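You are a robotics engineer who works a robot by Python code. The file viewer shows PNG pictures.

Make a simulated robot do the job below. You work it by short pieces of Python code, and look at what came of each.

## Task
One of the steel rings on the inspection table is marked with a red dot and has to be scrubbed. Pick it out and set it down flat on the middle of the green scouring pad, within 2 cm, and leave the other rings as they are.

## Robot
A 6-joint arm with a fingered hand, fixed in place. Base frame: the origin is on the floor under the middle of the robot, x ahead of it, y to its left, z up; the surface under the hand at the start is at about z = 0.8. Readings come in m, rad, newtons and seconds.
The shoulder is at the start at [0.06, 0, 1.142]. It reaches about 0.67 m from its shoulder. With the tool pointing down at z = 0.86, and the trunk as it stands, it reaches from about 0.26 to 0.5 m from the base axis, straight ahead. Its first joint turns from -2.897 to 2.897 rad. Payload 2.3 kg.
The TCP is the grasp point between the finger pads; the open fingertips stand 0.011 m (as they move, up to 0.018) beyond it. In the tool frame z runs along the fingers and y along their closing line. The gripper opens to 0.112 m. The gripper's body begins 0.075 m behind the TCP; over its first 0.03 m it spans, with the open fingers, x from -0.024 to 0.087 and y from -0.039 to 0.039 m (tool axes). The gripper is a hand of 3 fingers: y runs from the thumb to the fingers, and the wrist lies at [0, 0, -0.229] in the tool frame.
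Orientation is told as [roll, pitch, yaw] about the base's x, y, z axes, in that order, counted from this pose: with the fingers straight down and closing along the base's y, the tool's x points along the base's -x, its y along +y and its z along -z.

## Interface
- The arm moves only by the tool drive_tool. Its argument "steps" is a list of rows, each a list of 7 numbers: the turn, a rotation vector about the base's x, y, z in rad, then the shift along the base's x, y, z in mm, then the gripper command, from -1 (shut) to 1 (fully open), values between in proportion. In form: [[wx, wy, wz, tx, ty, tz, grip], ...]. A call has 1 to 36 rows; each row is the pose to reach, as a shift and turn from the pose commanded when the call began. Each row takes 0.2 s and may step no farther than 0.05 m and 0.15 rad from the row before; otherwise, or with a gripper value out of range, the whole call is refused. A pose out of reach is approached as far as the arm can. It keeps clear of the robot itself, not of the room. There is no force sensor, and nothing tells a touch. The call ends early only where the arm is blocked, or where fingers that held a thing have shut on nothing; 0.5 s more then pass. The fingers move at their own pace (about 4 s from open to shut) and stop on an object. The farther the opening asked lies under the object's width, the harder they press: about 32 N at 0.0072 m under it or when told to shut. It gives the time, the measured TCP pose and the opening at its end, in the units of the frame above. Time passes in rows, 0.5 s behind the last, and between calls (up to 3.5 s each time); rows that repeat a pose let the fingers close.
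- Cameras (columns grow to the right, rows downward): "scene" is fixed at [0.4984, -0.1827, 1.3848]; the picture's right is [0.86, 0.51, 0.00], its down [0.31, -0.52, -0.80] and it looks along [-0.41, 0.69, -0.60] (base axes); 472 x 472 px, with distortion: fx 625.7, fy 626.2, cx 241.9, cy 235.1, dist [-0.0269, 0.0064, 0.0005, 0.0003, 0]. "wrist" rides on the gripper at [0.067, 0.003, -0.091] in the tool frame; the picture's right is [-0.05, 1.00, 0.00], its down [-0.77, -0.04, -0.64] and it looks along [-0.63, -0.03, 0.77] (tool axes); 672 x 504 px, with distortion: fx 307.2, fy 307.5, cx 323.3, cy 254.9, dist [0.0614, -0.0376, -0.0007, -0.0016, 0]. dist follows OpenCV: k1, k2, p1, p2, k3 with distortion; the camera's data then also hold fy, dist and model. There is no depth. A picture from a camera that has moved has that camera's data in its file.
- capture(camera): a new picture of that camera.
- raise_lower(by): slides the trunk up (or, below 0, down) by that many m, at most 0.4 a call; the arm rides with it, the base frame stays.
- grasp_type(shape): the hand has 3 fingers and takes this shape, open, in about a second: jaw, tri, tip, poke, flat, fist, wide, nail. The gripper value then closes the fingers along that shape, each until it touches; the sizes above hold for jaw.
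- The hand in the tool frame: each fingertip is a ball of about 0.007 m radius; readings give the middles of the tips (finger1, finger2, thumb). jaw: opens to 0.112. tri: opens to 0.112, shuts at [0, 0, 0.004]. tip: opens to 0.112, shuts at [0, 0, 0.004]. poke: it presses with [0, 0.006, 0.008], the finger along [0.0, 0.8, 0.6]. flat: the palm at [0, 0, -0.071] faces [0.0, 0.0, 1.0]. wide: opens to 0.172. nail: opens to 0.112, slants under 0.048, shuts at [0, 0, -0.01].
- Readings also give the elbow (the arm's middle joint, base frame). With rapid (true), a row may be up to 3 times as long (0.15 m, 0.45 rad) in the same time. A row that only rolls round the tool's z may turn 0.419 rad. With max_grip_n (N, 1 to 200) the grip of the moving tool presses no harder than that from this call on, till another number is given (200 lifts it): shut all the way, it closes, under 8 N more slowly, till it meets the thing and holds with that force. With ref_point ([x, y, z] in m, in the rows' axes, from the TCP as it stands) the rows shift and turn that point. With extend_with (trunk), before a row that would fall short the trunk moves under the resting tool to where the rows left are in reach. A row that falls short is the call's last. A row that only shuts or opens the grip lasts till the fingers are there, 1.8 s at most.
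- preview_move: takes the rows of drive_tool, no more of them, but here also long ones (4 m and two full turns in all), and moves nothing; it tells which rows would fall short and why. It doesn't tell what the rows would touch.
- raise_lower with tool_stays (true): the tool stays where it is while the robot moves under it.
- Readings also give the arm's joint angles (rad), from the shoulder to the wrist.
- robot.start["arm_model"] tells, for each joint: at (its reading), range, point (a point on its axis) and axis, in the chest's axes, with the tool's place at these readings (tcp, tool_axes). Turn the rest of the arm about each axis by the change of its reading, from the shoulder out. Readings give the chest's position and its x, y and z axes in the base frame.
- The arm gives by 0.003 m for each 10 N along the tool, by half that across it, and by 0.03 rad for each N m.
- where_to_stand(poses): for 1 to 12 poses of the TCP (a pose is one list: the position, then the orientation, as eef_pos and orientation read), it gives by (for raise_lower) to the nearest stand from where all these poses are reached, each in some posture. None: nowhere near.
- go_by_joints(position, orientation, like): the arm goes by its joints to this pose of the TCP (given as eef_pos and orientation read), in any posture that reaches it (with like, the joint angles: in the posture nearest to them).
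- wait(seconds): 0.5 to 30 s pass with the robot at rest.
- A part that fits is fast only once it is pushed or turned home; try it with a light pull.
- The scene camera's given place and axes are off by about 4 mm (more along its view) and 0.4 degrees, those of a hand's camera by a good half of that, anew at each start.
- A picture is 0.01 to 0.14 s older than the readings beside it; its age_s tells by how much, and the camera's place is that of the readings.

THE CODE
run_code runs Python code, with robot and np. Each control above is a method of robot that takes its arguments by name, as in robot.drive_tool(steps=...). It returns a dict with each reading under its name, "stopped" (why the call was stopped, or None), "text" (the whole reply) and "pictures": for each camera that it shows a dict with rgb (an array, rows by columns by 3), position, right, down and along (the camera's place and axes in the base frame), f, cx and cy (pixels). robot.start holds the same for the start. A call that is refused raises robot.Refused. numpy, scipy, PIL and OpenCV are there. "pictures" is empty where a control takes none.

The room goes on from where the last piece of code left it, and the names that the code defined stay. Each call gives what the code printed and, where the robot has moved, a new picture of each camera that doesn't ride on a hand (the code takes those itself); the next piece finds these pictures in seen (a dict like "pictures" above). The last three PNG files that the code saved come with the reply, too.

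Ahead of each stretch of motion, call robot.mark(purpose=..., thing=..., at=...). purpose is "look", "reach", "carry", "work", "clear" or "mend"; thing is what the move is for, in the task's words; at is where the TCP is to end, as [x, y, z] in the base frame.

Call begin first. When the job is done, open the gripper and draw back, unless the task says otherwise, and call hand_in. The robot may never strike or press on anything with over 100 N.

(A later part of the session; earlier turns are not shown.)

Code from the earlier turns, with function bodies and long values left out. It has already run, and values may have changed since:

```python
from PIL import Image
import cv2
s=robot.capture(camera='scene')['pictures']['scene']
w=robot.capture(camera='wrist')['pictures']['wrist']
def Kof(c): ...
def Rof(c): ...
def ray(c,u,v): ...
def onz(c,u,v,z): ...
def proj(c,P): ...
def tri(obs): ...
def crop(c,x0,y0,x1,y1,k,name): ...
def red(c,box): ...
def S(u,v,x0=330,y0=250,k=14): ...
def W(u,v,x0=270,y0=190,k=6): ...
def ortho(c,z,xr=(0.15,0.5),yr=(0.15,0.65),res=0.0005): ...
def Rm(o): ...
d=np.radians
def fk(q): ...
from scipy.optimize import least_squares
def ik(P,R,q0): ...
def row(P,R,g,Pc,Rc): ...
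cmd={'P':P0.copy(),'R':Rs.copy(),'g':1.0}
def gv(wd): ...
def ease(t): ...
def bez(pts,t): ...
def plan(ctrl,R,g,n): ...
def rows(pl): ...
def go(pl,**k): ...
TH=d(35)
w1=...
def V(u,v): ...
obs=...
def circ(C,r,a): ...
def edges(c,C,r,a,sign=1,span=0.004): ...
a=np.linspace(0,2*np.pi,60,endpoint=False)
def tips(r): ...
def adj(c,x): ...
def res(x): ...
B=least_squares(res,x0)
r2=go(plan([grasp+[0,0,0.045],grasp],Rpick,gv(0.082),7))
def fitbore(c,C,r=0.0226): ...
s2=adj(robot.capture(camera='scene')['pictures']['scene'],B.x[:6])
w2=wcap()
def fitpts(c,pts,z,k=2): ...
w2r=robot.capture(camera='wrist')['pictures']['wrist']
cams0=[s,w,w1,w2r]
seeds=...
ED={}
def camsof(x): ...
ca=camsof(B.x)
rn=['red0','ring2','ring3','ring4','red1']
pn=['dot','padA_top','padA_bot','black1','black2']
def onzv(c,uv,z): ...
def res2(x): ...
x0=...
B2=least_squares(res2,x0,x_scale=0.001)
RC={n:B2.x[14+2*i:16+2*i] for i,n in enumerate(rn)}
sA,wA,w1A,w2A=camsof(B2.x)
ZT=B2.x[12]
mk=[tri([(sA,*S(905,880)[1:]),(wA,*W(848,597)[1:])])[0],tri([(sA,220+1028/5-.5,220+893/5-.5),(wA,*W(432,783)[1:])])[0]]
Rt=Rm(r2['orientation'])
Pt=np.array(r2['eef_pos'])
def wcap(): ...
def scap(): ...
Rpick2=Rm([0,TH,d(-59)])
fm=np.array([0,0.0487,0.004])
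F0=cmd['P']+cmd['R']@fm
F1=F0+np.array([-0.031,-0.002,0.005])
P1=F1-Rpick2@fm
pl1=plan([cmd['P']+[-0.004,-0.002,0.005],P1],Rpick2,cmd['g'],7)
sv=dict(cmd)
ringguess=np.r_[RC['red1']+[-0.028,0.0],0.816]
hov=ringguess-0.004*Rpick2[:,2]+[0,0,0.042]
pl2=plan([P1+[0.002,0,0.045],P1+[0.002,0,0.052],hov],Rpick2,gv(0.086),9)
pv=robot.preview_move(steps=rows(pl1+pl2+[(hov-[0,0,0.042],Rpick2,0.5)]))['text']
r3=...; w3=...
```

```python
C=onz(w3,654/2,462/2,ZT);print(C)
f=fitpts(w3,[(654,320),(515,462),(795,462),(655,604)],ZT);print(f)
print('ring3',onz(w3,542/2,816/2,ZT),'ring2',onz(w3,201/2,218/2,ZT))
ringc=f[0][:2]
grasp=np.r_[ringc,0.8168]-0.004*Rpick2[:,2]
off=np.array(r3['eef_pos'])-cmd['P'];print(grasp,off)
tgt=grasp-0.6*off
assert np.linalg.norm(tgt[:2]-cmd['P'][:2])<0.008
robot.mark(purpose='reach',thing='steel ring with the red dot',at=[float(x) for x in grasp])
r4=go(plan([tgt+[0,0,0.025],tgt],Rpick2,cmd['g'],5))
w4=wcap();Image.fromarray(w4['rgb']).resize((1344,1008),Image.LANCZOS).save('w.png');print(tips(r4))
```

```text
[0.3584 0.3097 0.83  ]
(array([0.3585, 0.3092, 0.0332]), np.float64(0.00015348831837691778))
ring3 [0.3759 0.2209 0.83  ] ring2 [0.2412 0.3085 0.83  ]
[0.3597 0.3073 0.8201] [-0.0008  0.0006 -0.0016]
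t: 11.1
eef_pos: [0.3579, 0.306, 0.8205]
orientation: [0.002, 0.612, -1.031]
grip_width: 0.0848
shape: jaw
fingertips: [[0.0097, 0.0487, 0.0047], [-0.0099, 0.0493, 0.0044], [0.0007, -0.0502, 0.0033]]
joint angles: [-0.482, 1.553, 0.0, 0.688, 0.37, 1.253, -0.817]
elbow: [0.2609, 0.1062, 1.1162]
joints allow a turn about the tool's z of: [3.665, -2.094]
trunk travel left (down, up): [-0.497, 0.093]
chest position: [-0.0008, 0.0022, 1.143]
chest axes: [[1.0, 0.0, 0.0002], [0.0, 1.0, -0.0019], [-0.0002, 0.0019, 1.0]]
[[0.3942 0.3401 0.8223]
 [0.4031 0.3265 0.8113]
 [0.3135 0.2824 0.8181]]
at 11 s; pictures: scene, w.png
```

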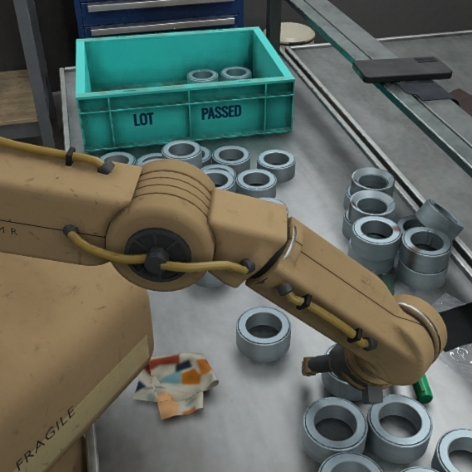

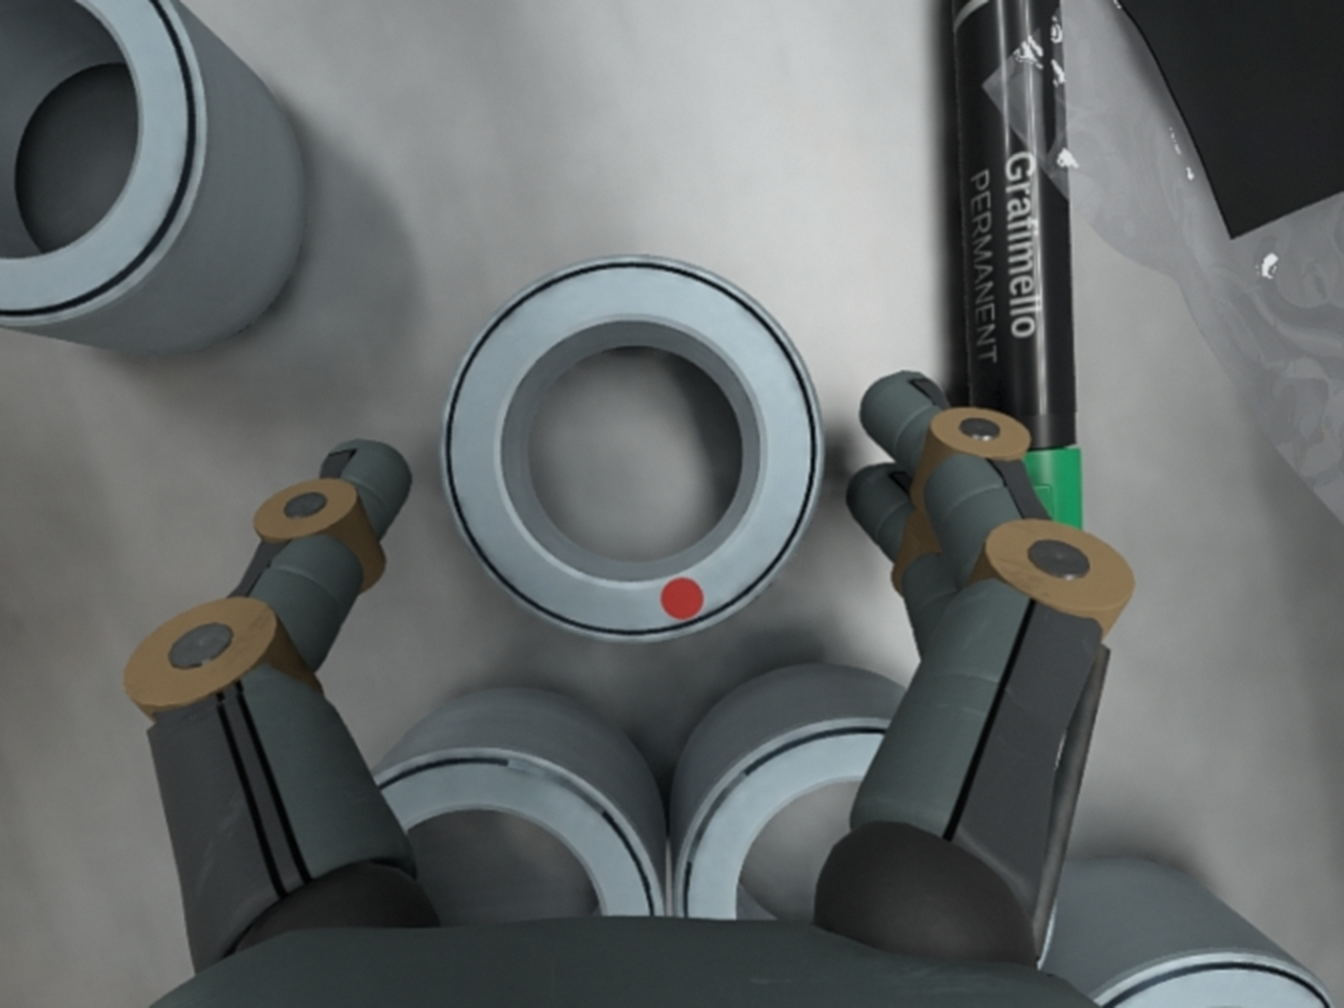

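```python
r5=go([(cmd['P'],cmd['R'],-1.0)])
w5=wcap();Image.fromarray(w5['rgb']).resize((1344,1008),Image.LANCZOS).save('w.png');print(tips(r5))
```

```text
t: 13.0
eef_pos: [0.3579, 0.3059, 0.8203]
orientation: [0.003, 0.61, -1.031]
grip_width: 0.0588
shape: jaw
fingertips: [[0.0099, 0.0371, 0.0043], [-0.0102, 0.0368, 0.0038], [-0.0002, -0.0388, 0.0026]]
joint angles: [-0.482, 1.552, 0.0, 0.689, 0.37, 1.253, -0.817]
elbow: [0.2609, 0.1062, 1.1162]
joints allow a turn about the tool's z of: [3.665, -2.094]
trunk travel left (down, up): [-0.497, 0.093]
chest position: [-0.0007, 0.0022, 1.143]
chest axes: [[1.0, 0.0, 0.0001], [0.0, 1.0, -0.0019], [-0.0001, 0.0019, 1.0]]
[[0.3843 0.334  0.8225]
 [0.3927 0.3195 0.8114]
 [0.3239 0.2872 0.818 ]]
at 13 s; pictures: scene, w.png
```

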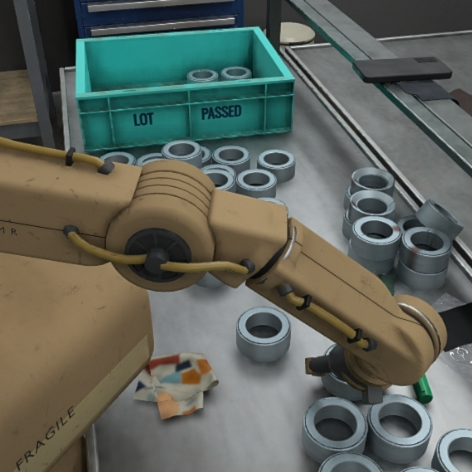

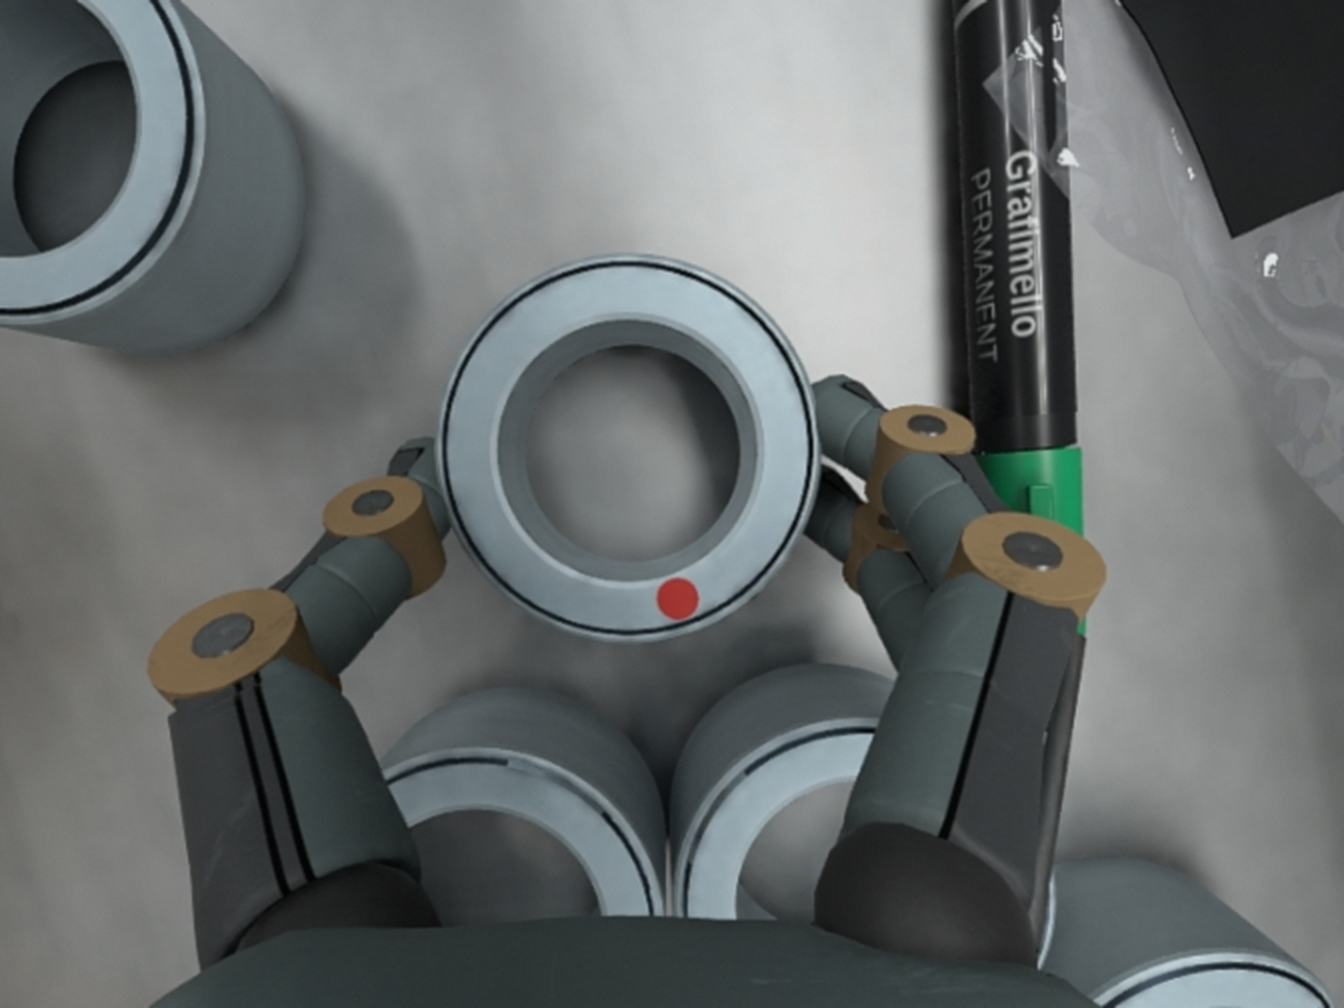

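```python
for z in (0.8074,):
    Cc=np.array([onz(sA,*S(*p)[1:],z) for p in [(265,805),(355,348),(922,340),(850,878)]]);print(Cc,Cc.mean(0),onz(wA,*W(975,475)[1:],z))
padc=Cc.mean(0)
Rplace=Rm([0,TH,d(-93)])
hov=np.array([0.330,0.428,0.868])
pl=plan([cmd['P']+[0,0,0.06],[0.345,0.35,0.89],hov],Rplace,-1.0,13)
pv=robot.preview_move(steps=rows(pl+[(np.array([0.328,0.458,0.826]),Rplace,-1)]))['text'];print(pv)
if pv.startswith('every row'):
    robot.mark(purpose='carry',thing='steel ring with the red dot',at=[0.328,0.456,0.828])
    r6=go(pl)
    w6=wcap();Image.fromarray(w6['rgb']).resize((1344,1008),Image.LANCZOS).save('w.png')
    s6=scap();crop(s6,270,150,472,352,6,'s2.png')
```

```text
[[0.3109 0.4149 0.8074]
 [0.2926 0.4812 0.8074]
 [0.3413 0.5117 0.8074]
 [0.362  0.4339 0.8074]] [0.3267 0.4604 0.8074] [0.3278 0.4605 0.8074]
every row is in reach
fingertips at the last pose, as now bent (base frame): [[0.365, 0.467, 0.828], [0.363, 0.451, 0.816], [0.29, 0.462, 0.823]]
t: 16.2
eef_pos: [0.3298, 0.4294, 0.8662]
orientation: [0.001, 0.614, -1.622]
grip_width: 0.0588
shape: jaw
fingertips: [[0.0099, 0.0371, 0.0043], [-0.0102, 0.0368, 0.0038], [-0.0002, -0.0388, 0.0026]]
joint angles: [-0.843, 1.251, 0.0, 1.119, 0.84, 0.522, -0.063]
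elbow: [0.211, 0.1685, 1.1836]
joints allow a turn about the tool's z of: [2.967, -2.967]
trunk travel left (down, up): [-0.497, 0.093]
chest position: [-0.0009, 0.0031, 1.1407]
chest axes: [[1.0, 0.0, 0.0001], [0.0, 1.0, -0.0027], [-0.0001, 0.0027, 1.0]]
at 16 s; pictures: scene, w.png, s2.png
```

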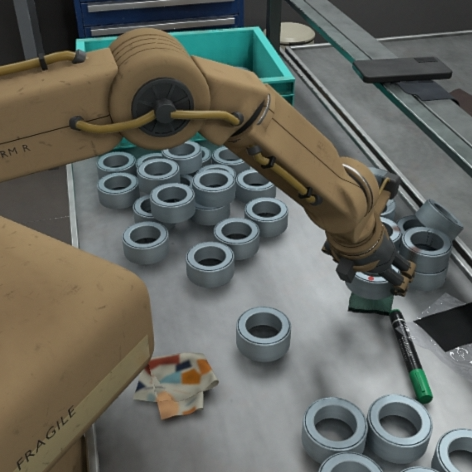

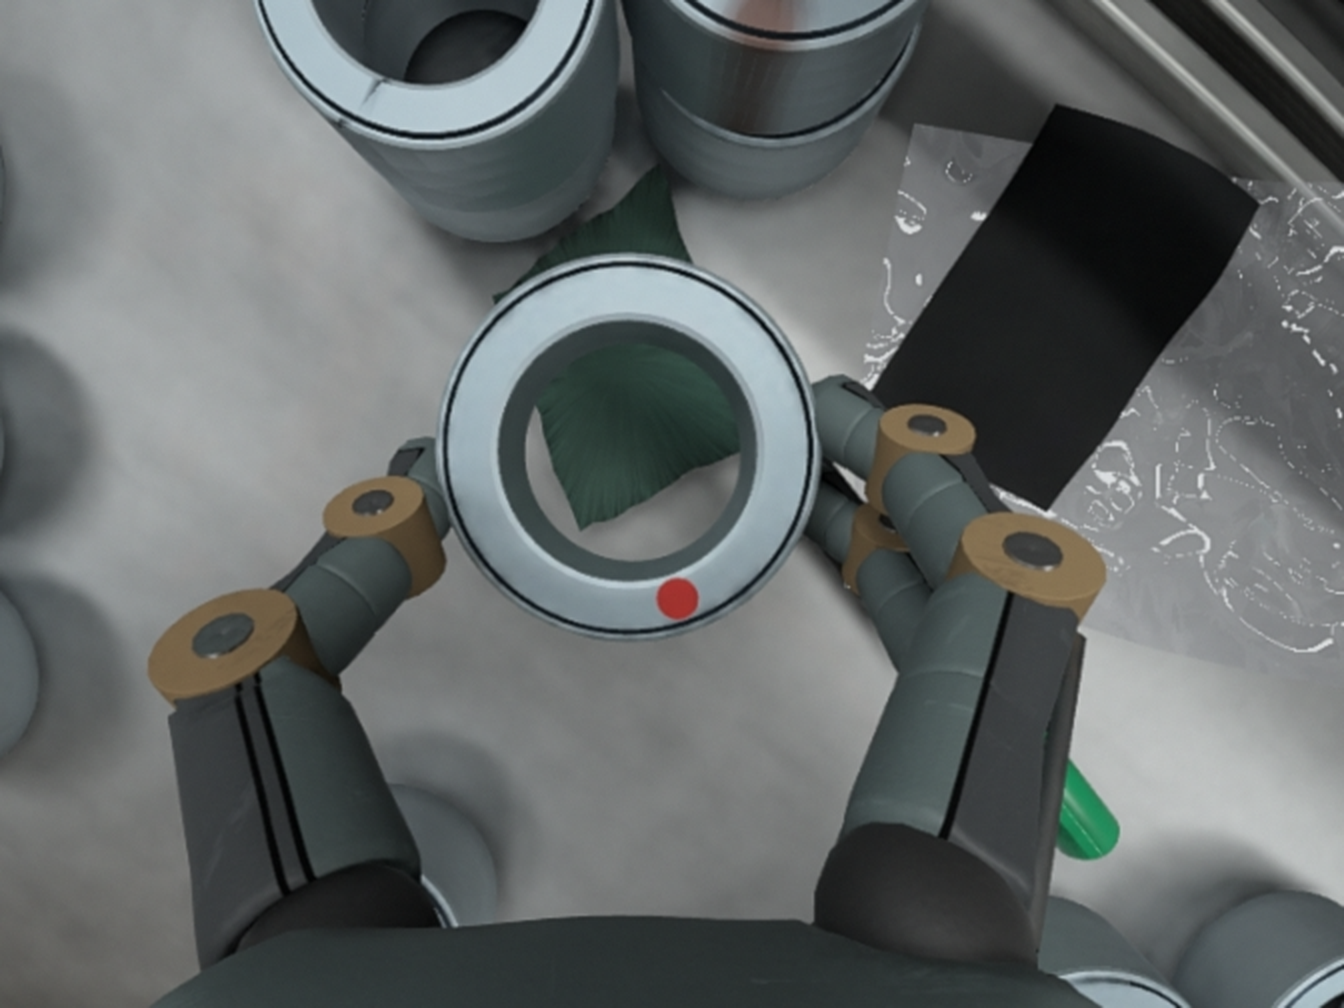

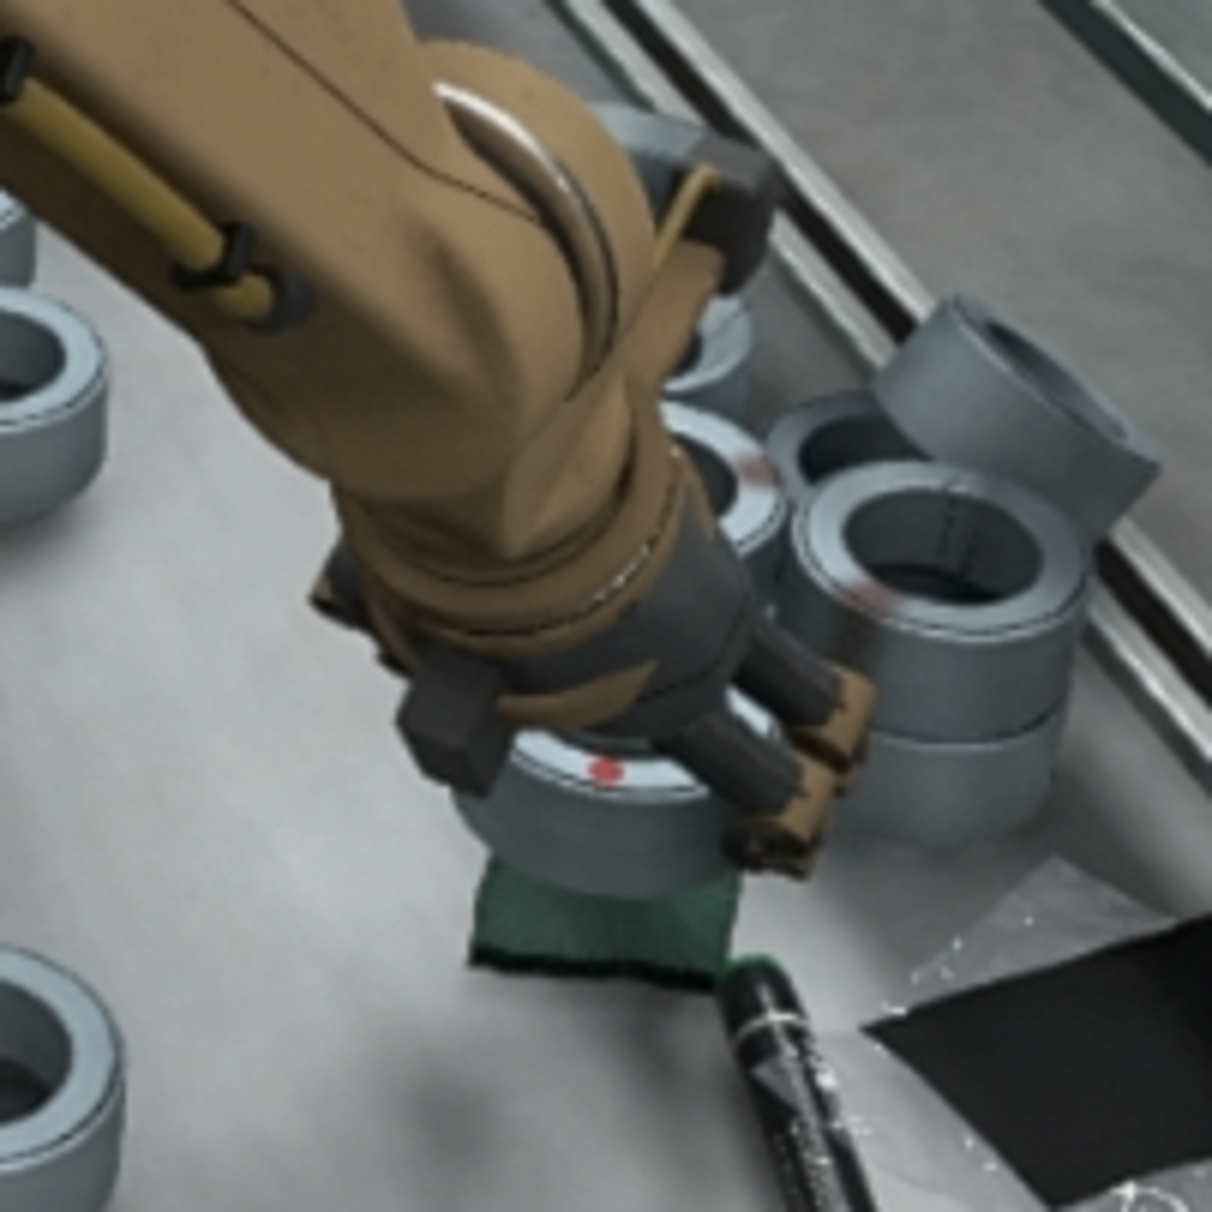

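```python
def U(u,v): return (w6,u/2-.5,v/2-.5)
print('A',tri([(sA,*S(265,805)[1:]),(wA,*W(805,432)[1:]),U(581,530)]),onz(*U(581,530),.807))
print('B',tri([(sA,*S(355,348)[1:]),(wA,*W(1078,372)[1:]),U(493,297)]),onz(*U(493,297),.807))
print('C',tri([(sA,*S(922,340)[1:]),U(661,163)]),onz(*U(661,163),.807))
print('centre',onz(*U(624,362),.807),tri([(sA,*S(600,595)[1:]),(wA,*W(975,475)[1:]),U(624,362)]))
zt=ZT+r6['eef_pos'][2]-r5['eef_pos'][2]
f=fitpts(w6,[(628,253),(436,448),(821,448),(630,642)],zt);print('held',f, f[0][:2]-r6['eef_pos'][:2])
for z in (.858,.861,.864):
    print(z,'stack1',fitpts(w6,[(255,0),(300,95),(430,151),(540,115),(604,0)],z),onz(sA,220+785/5-.5,220+45/5-.5,z),'stack2',fitpts(w6,[(668,0),(720,36),(790,49),(860,32),(908,0)],z),onz(sA,220+1035/5-.5,220+105/5-.5,z))
print('stack1 foot',[onz(*U(*p),.802) for p in [(440,230),(500,242),(560,222),(600,178)]])
print('plastic corner',tri([(sA,220+1133/5-.5,220+365/5-.5),(wA,*W(1115,667)[1:]),U(914,124)]))
```

```text
A (array([0.3111, 0.4141, 0.8075]), [np.float64(0.00048591697353762007), np.float64(0.00047475116876625817), np.float64(0.00039271917456799795)]) [0.3114 0.4139 0.807 ]
B (array([0.2933, 0.4801, 0.8081]), [np.float64(0.00044524373812942174), np.float64(0.00029753085000334934), np.float64(0.00047221688049596284)]) [0.2935 0.4806 0.807 ]
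C (array([0.3424, 0.5097, 0.8094]), [np.float64(0.0005774034149873798), np.float64(0.0005774034149873372)]) [0.343  0.5111 0.807 ]
centre [0.3281 0.4598 0.807 ] (array([0.3277, 0.46  , 0.8071]), [np.float64(0.0006451330068454274), np.float64(0.0006004834496323847), np.float64(0.00041960483729720815)])
held (array([0.3305, 0.4327, 0.033 ]), np.float64(4.799363120938024e-05)) [0.0007 0.0033]
0.858 stack1 (array([0.3007, 0.5268, 0.0337]), np.float64(0.00027875950230505324)) [0.2985 0.5315 0.858 ] stack2 (array([0.3695, 0.5379, 0.0331]), np.float64(3.705277070833999e-05)) [0.3679 0.5406 0.858 ]
0.861 stack1 (array([0.3015, 0.5245, 0.0329]), np.float64(0.00027201569479643254)) [0.2997 0.5274 0.861 ] stack2 (array([0.3687, 0.5353, 0.0323]), np.float64(3.615638241933024e-05)) [0.3687 0.5365 0.861 ]
0.864 stack1 (array([0.3024, 0.5221, 0.0321]), np.float64(0.0002652718872878026)) [0.3008 0.5233 0.864 ] stack2 (array([0.3679, 0.5327, 0.0315]), np.float64(3.5259994130277985e-05)) [0.3694 0.5324 0.864 ]
stack1 foot [array([0.2796, 0.5014, 0.802 ]), array([0.296 , 0.4968, 0.802 ]), array([0.3135, 0.5006, 0.802 ]), array([0.3259, 0.5112, 0.802 ])]
plastic corner (array([0.4133, 0.5177, 0.8002]), [np.float64(0.00045253175936501867), np.float64(0.00043934929102931475), np.float64(0.0006488896333808614)])
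at 16 s; pictures: none, as the robot has not moved
```

```python
Rplace=Rm([0,TH,d(-90.5)])
tgt=np.array([0.3280,0.4522,0.8265])
pl=plan([[0.3285,0.450,0.858],tgt+[0,0,0.015],tgt],Rplace,-1.0,9)
pv=robot.preview_move(steps=rows(pl))['text'];print(pv)
if pv.startswith('every row'):
    robot.mark(purpose='carry',thing='steel ring with the red dot',at=[float(x) for x in tgt])
    r7=go(pl)
    w7=wcap();Image.fromarray(w7['rgb']).resize((1344,1008),Image.LANCZOS).save('w.png')
    s7=scap();crop(s7,270,150,472,352,6,'s2.png')
    print(red(w5,(325,285,355,315)),red(w6,(325,285,355,315)),red(w7,(325,285,355,315)))
```

```text
every row is in reach
fingertips at the last pose, as now bent (base frame): [[0.364, 0.463, 0.828], [0.363, 0.447, 0.817], [0.289, 0.455, 0.823]]
t: 18.2
eef_pos: [0.3271, 0.453, 0.8256]
orientation: [0.002, 0.61, -1.58]
grip_width: 0.0588
shape: jaw
fingertips: [[0.0099, 0.0371, 0.0043], [-0.0102, 0.0368, 0.0038], [-0.0002, -0.0388, 0.0026]]
joint angles: [-0.876, 1.539, 0.0, 0.688, 0.602, 0.639, 0.131]
elbow: [0.2065, 0.1757, 1.1205]
joints allow a turn about the tool's z of: [2.793, -3.142]
trunk travel left (down, up): [-0.497, 0.093]
chest position: [-0.0011, 0.0029, 1.1407]
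chest axes: [[1.0, 0.0, 0.0003], [0.0, 1.0, -0.0026], [-0.0003, 0.0026, 1.0]]
(np.float64(338.4046570373729), np.float64(298.8985847528985)) (np.float64(338.31310187531676), np.float64(298.92229472883935)) (np.float64(338.37062748212867), np.float64(299.12757744241463))
at 18 s; pictures: scene, w.png, s2.png
```

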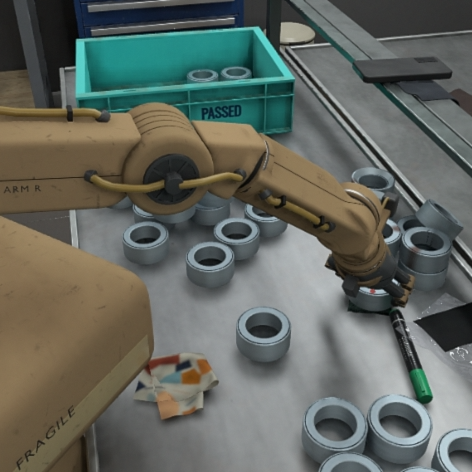

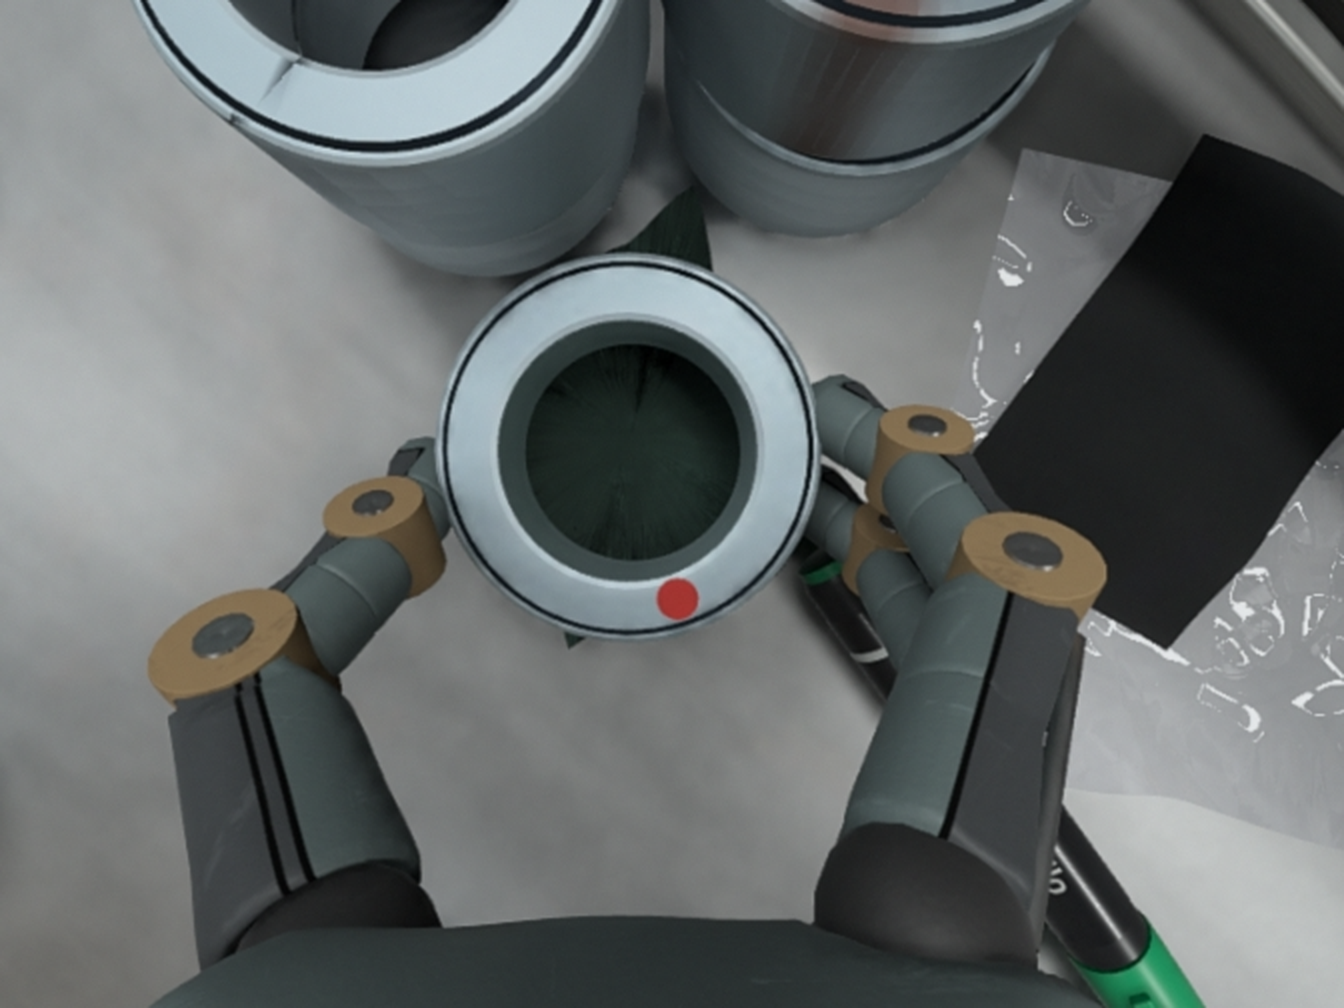

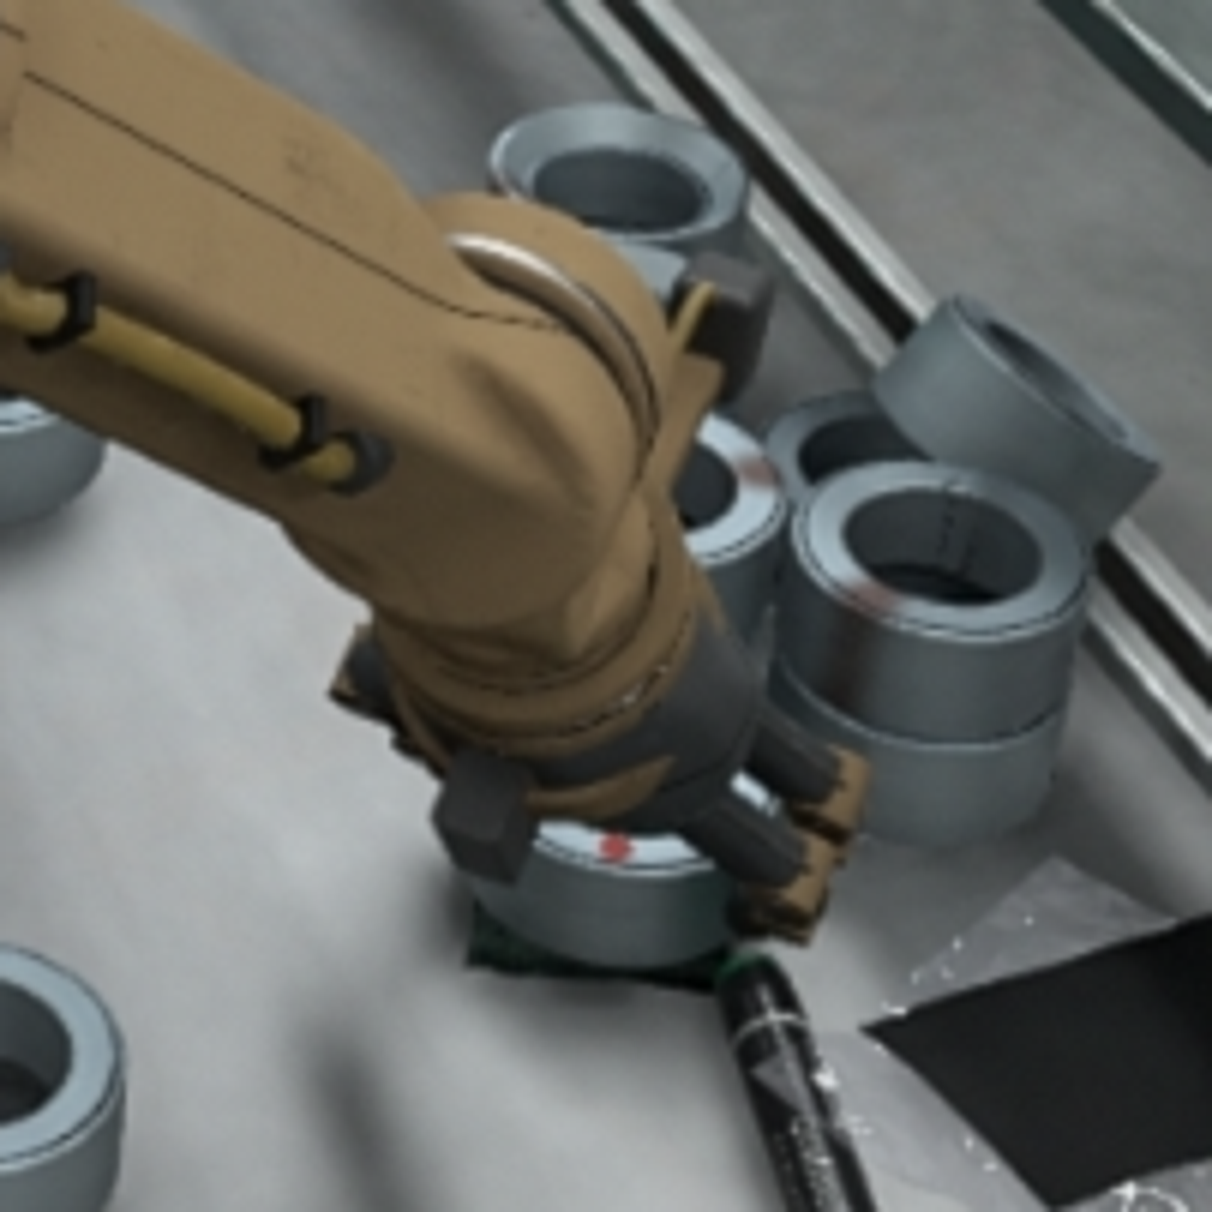

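```python
end=np.array([0.285,0.36,0.95])
robot.mark(purpose='clear',thing='steel ring with the red dot',at=[float(x) for x in end])
r8=go([(cmd['P'],cmd['R'],gv(0.078))])
w8=wcap();print(red(w8,(325,285,355,315)))
if r8['grip_width']>0.073:
    pl=plan([cmd['P']+[0,-0.012,0.05],cmd['P']+[-0.005,-0.04,0.10],end],Rplace,cmd['g'],10)
    pl=[(P,R,g if i<4 else g+(1-g)*(i-3)/6) for i,(P,R,g) in enumerate(pl)]
    pl=[(P,R,min(g,1.0)) for P,R,g in pl]
    pv=robot.preview_move(steps=rows(pl))['text'];print(pv)
    if pv.startswith('every row'): r9=go(pl)
w9=wcap();Image.fromarray(w9['rgb']).resize((1344,1008),Image.LANCZOS).save('w.png')
s9=scap()
Image.fromarray(np.hstack([s['rgb'],s9['rgb']])).resize((1888,944),Image.LANCZOS).save('s.png')
crop(s9,300,190,472,352,7,'s2.png')
```

```text
t: 19.6
eef_pos: [0.3274, 0.4521, 0.8256]
orientation: [0.002, 0.61, -1.58]
grip_width: 0.0769
shape: jaw
fingertips: [[0.0104, 0.0459, 0.0039], [-0.0096, 0.0455, 0.0053], [0.0, -0.0477, 0.0031]]
joint angles: [-0.876, 1.543, 0.0, 0.681, 0.602, 0.639, 0.133]
elbow: [0.2094, 0.177, 1.1194]
joints allow a turn about the tool's z of: [2.793, -3.142]
trunk travel left (down, up): [-0.497, 0.093]
chest position: [-0.0013, 0.0027, 1.1407]
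chest axes: [[1.0, 0.0, 0.0004], [0.0, 1.0, -0.0024], [-0.0004, 0.0024, 1.0]]
(np.float64(333.4712594518767), np.float64(296.58444246758137))
every row is in reach
fingertips at the last pose, as now bent (base frame): [[0.33, 0.371, 0.952], [0.33, 0.355, 0.939], [0.237, 0.363, 0.947]]
t: 22.1
eef_pos: [0.2834, 0.3612, 0.9487]
orientation: [0.004, 0.61, -1.58]
grip_width: 0.1109
shape: jaw
fingertips: [[0.0097, 0.063, 0.0041], [-0.0101, 0.0626, 0.0038], [0.0009, -0.0643, 0.0027]]
joint angles: [-0.796, 0.721, 0.0, 1.815, 1.145, 0.496, -0.463]
elbow: [0.1801, 0.1235, 1.2925]
joints allow a turn about the tool's z of: [3.491, -2.443]
trunk travel left (down, up): [-0.497, 0.093]
chest position: [-0.0013, 0.0018, 1.1423]
chest axes: [[1.0, 0.0, 0.0006], [0.0, 1.0, -0.002], [-0.0006, 0.002, 1.0]]
at 22 s; pictures: scene, w.png, s.png, s2.png
```

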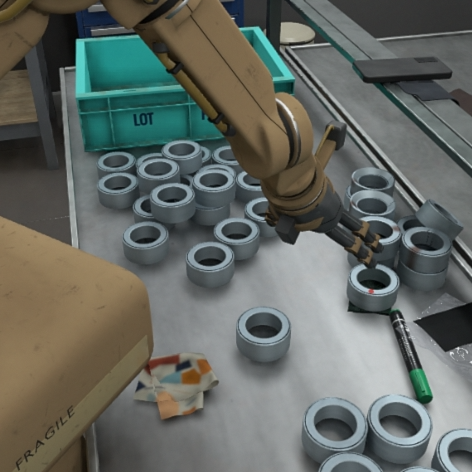

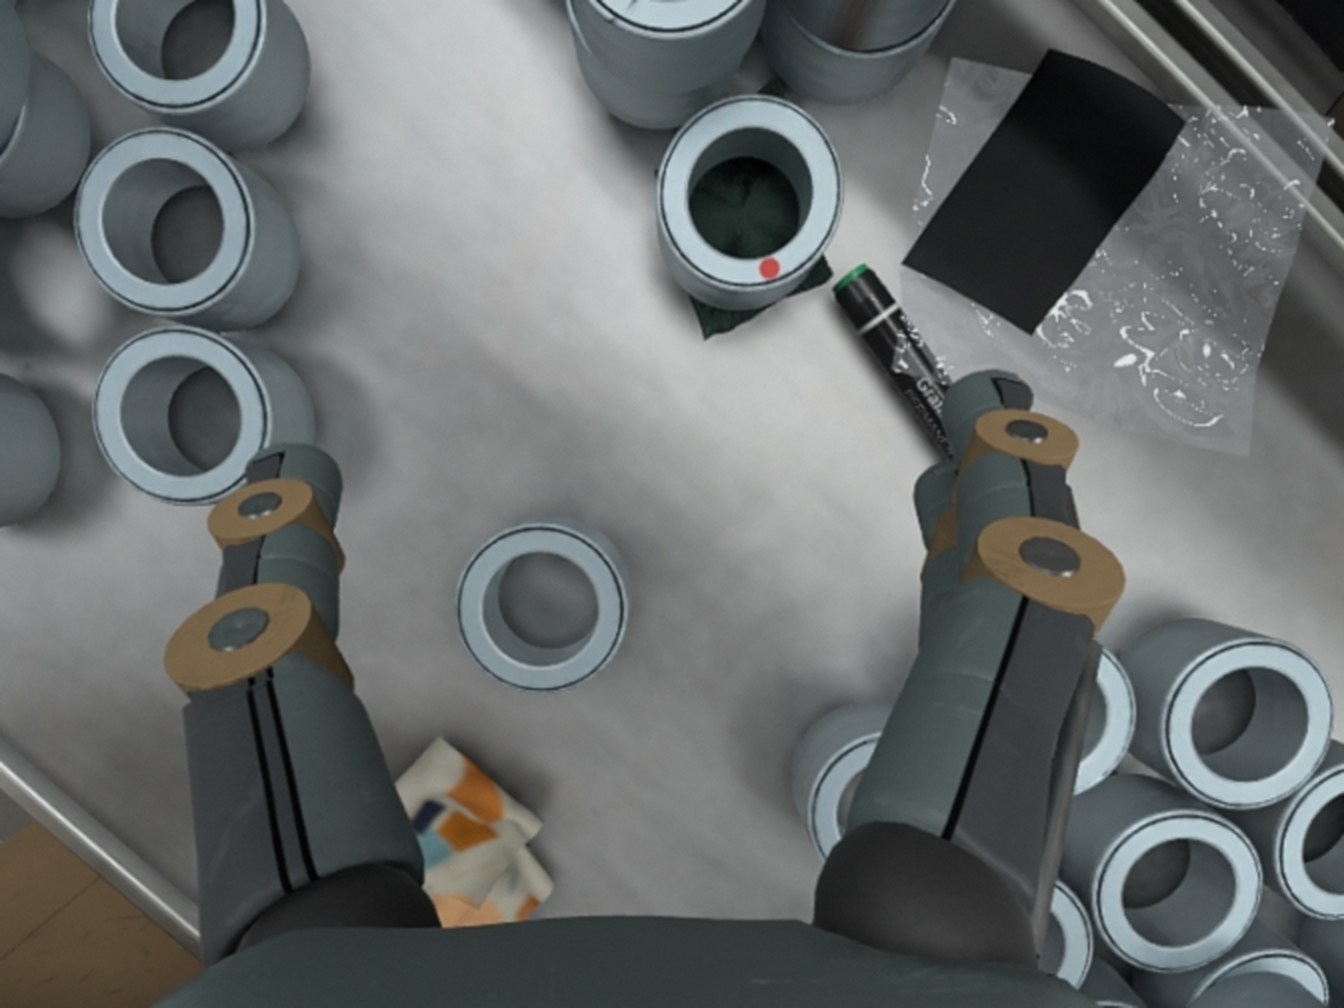

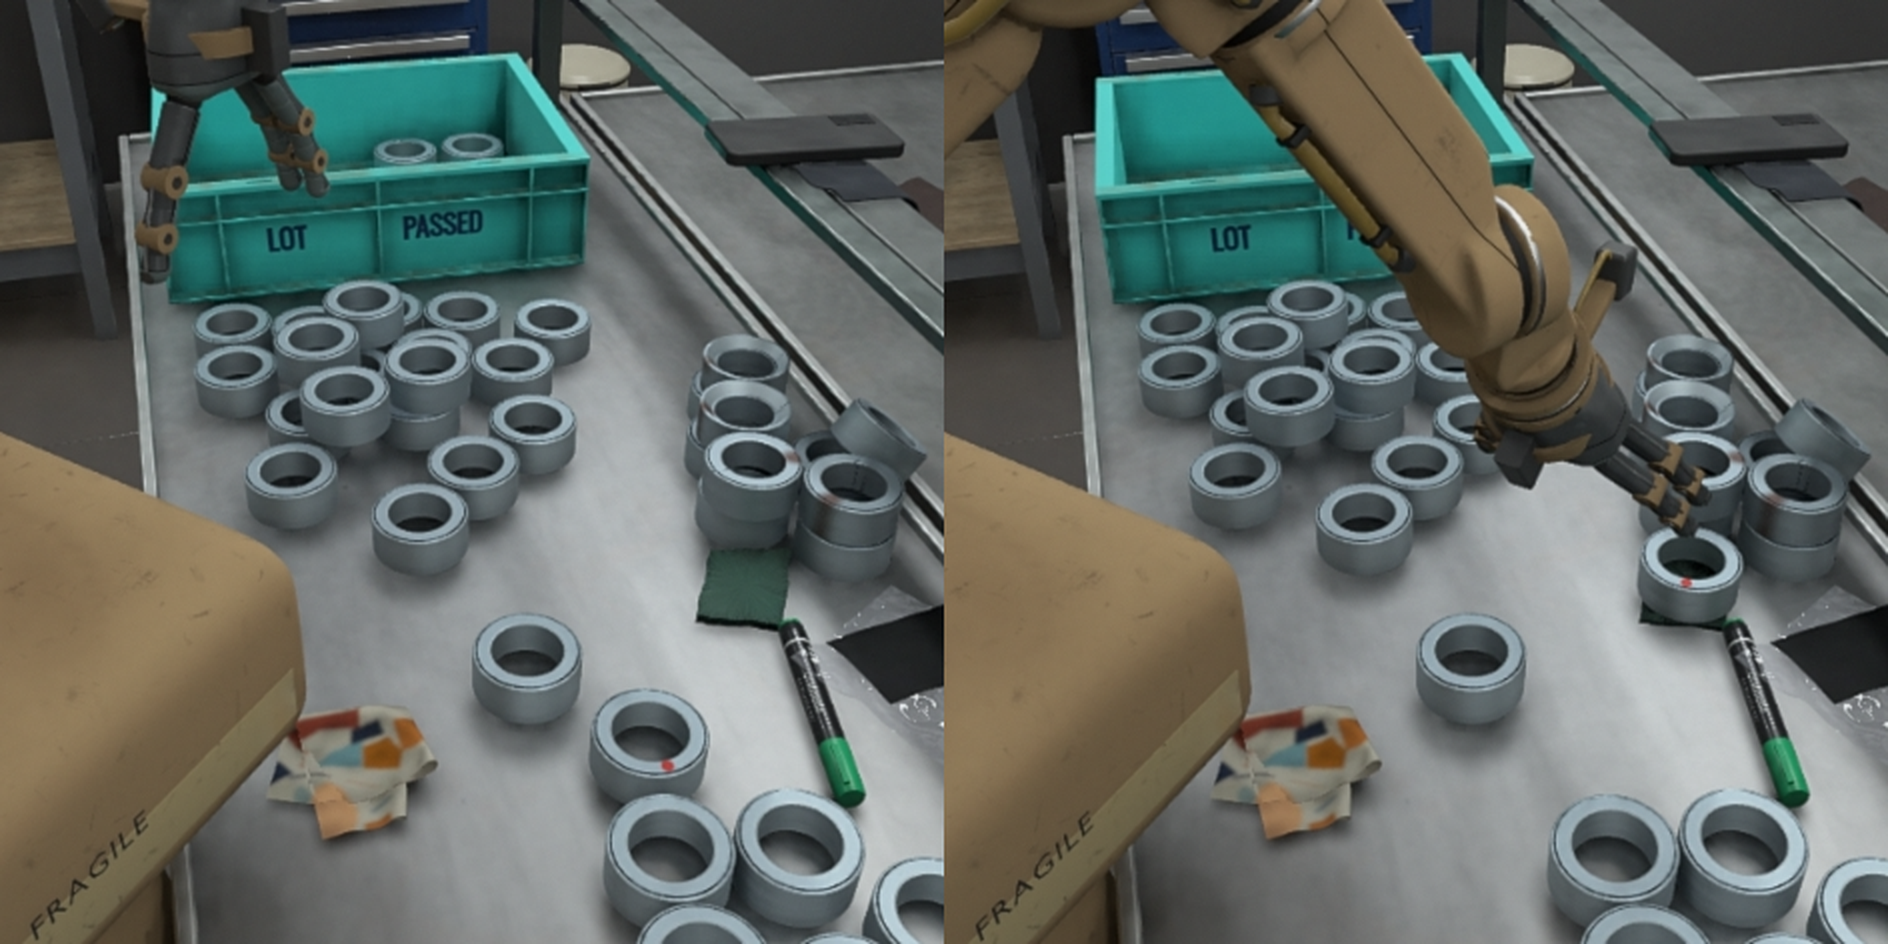

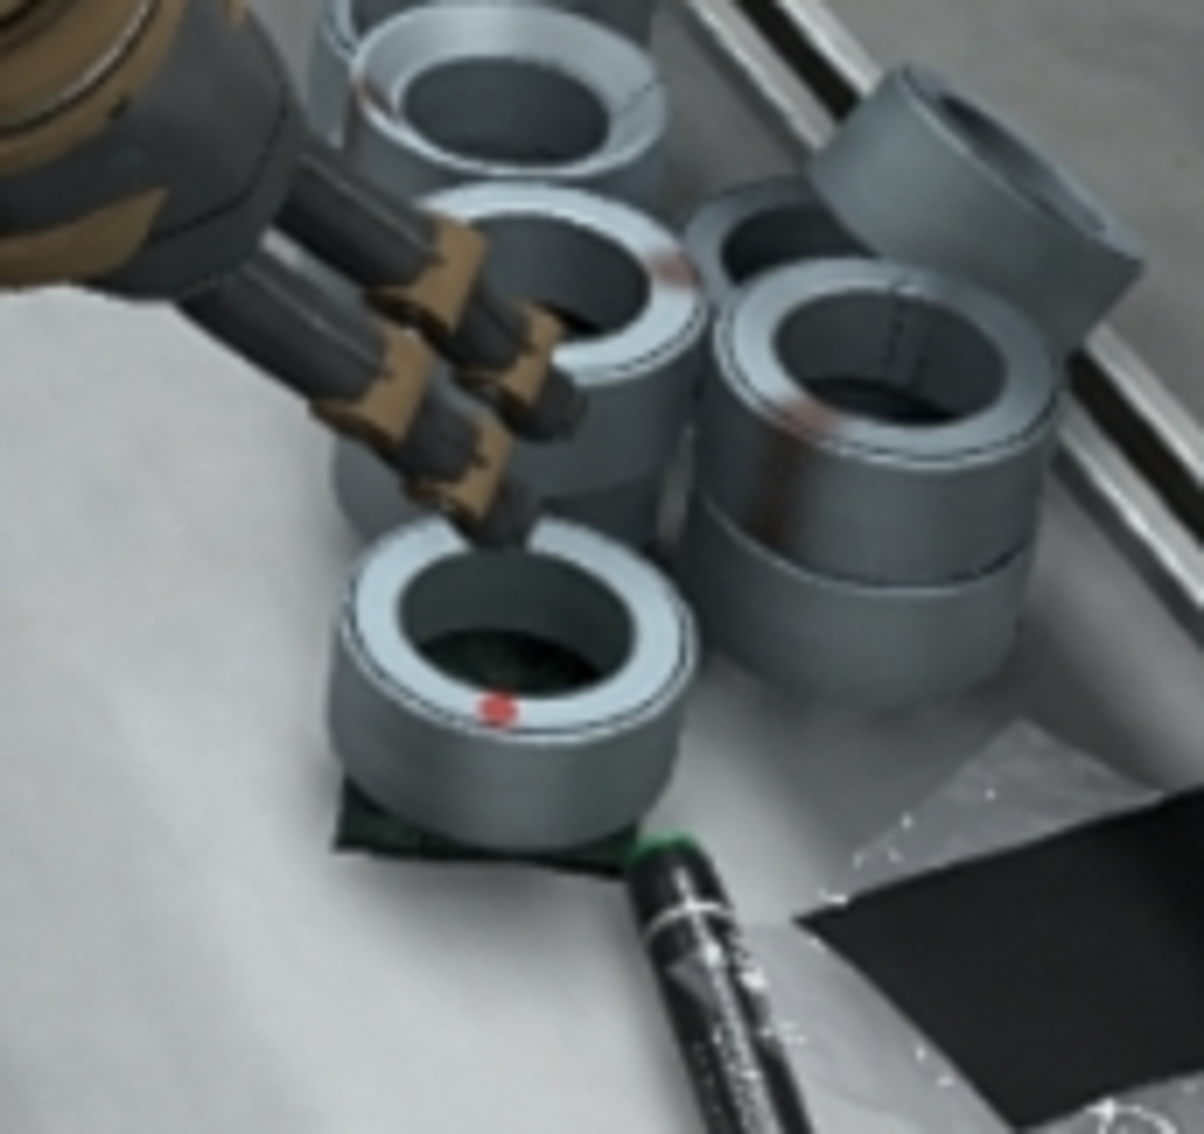

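```python
C,e=tri([(s9,300+518/7-.5,190+622/7-.5),(w9,751/2-.5,192/2-.5)]);print(C,e,'off',np.linalg.norm(C[:2]-[0.3277,0.460]))
pc=np.array([onz(w9,u/2-.5,v/2-.5,.8075) for u,v in [(706,335),(833,271),(776,76),(654,172)]]);print(pc,pc.mean(0))
print(fitpts(w9,[(750,126),(688,195),(813,190),(750,259),(706,148),(796,238)],C[2]))
```

```text
[0.3267 0.4575 0.833 ] [np.float64(0.0006418665666226936), np.float64(0.0006418665666227762)] off 0.0026512251930164627
[[0.3113 0.4143 0.8075]
 [0.363  0.4363 0.8075]
 [0.3423 0.5108 0.8075]
 [0.2931 0.4783 0.8075]] [0.3274 0.4599 0.8075]
(array([0.3271, 0.4574, 0.0225]), np.float64(0.00016126327823461127))
at 22 s; pictures: none, as the robot has not moved
```

Request:
hand_in()

```text
Handed in.
```

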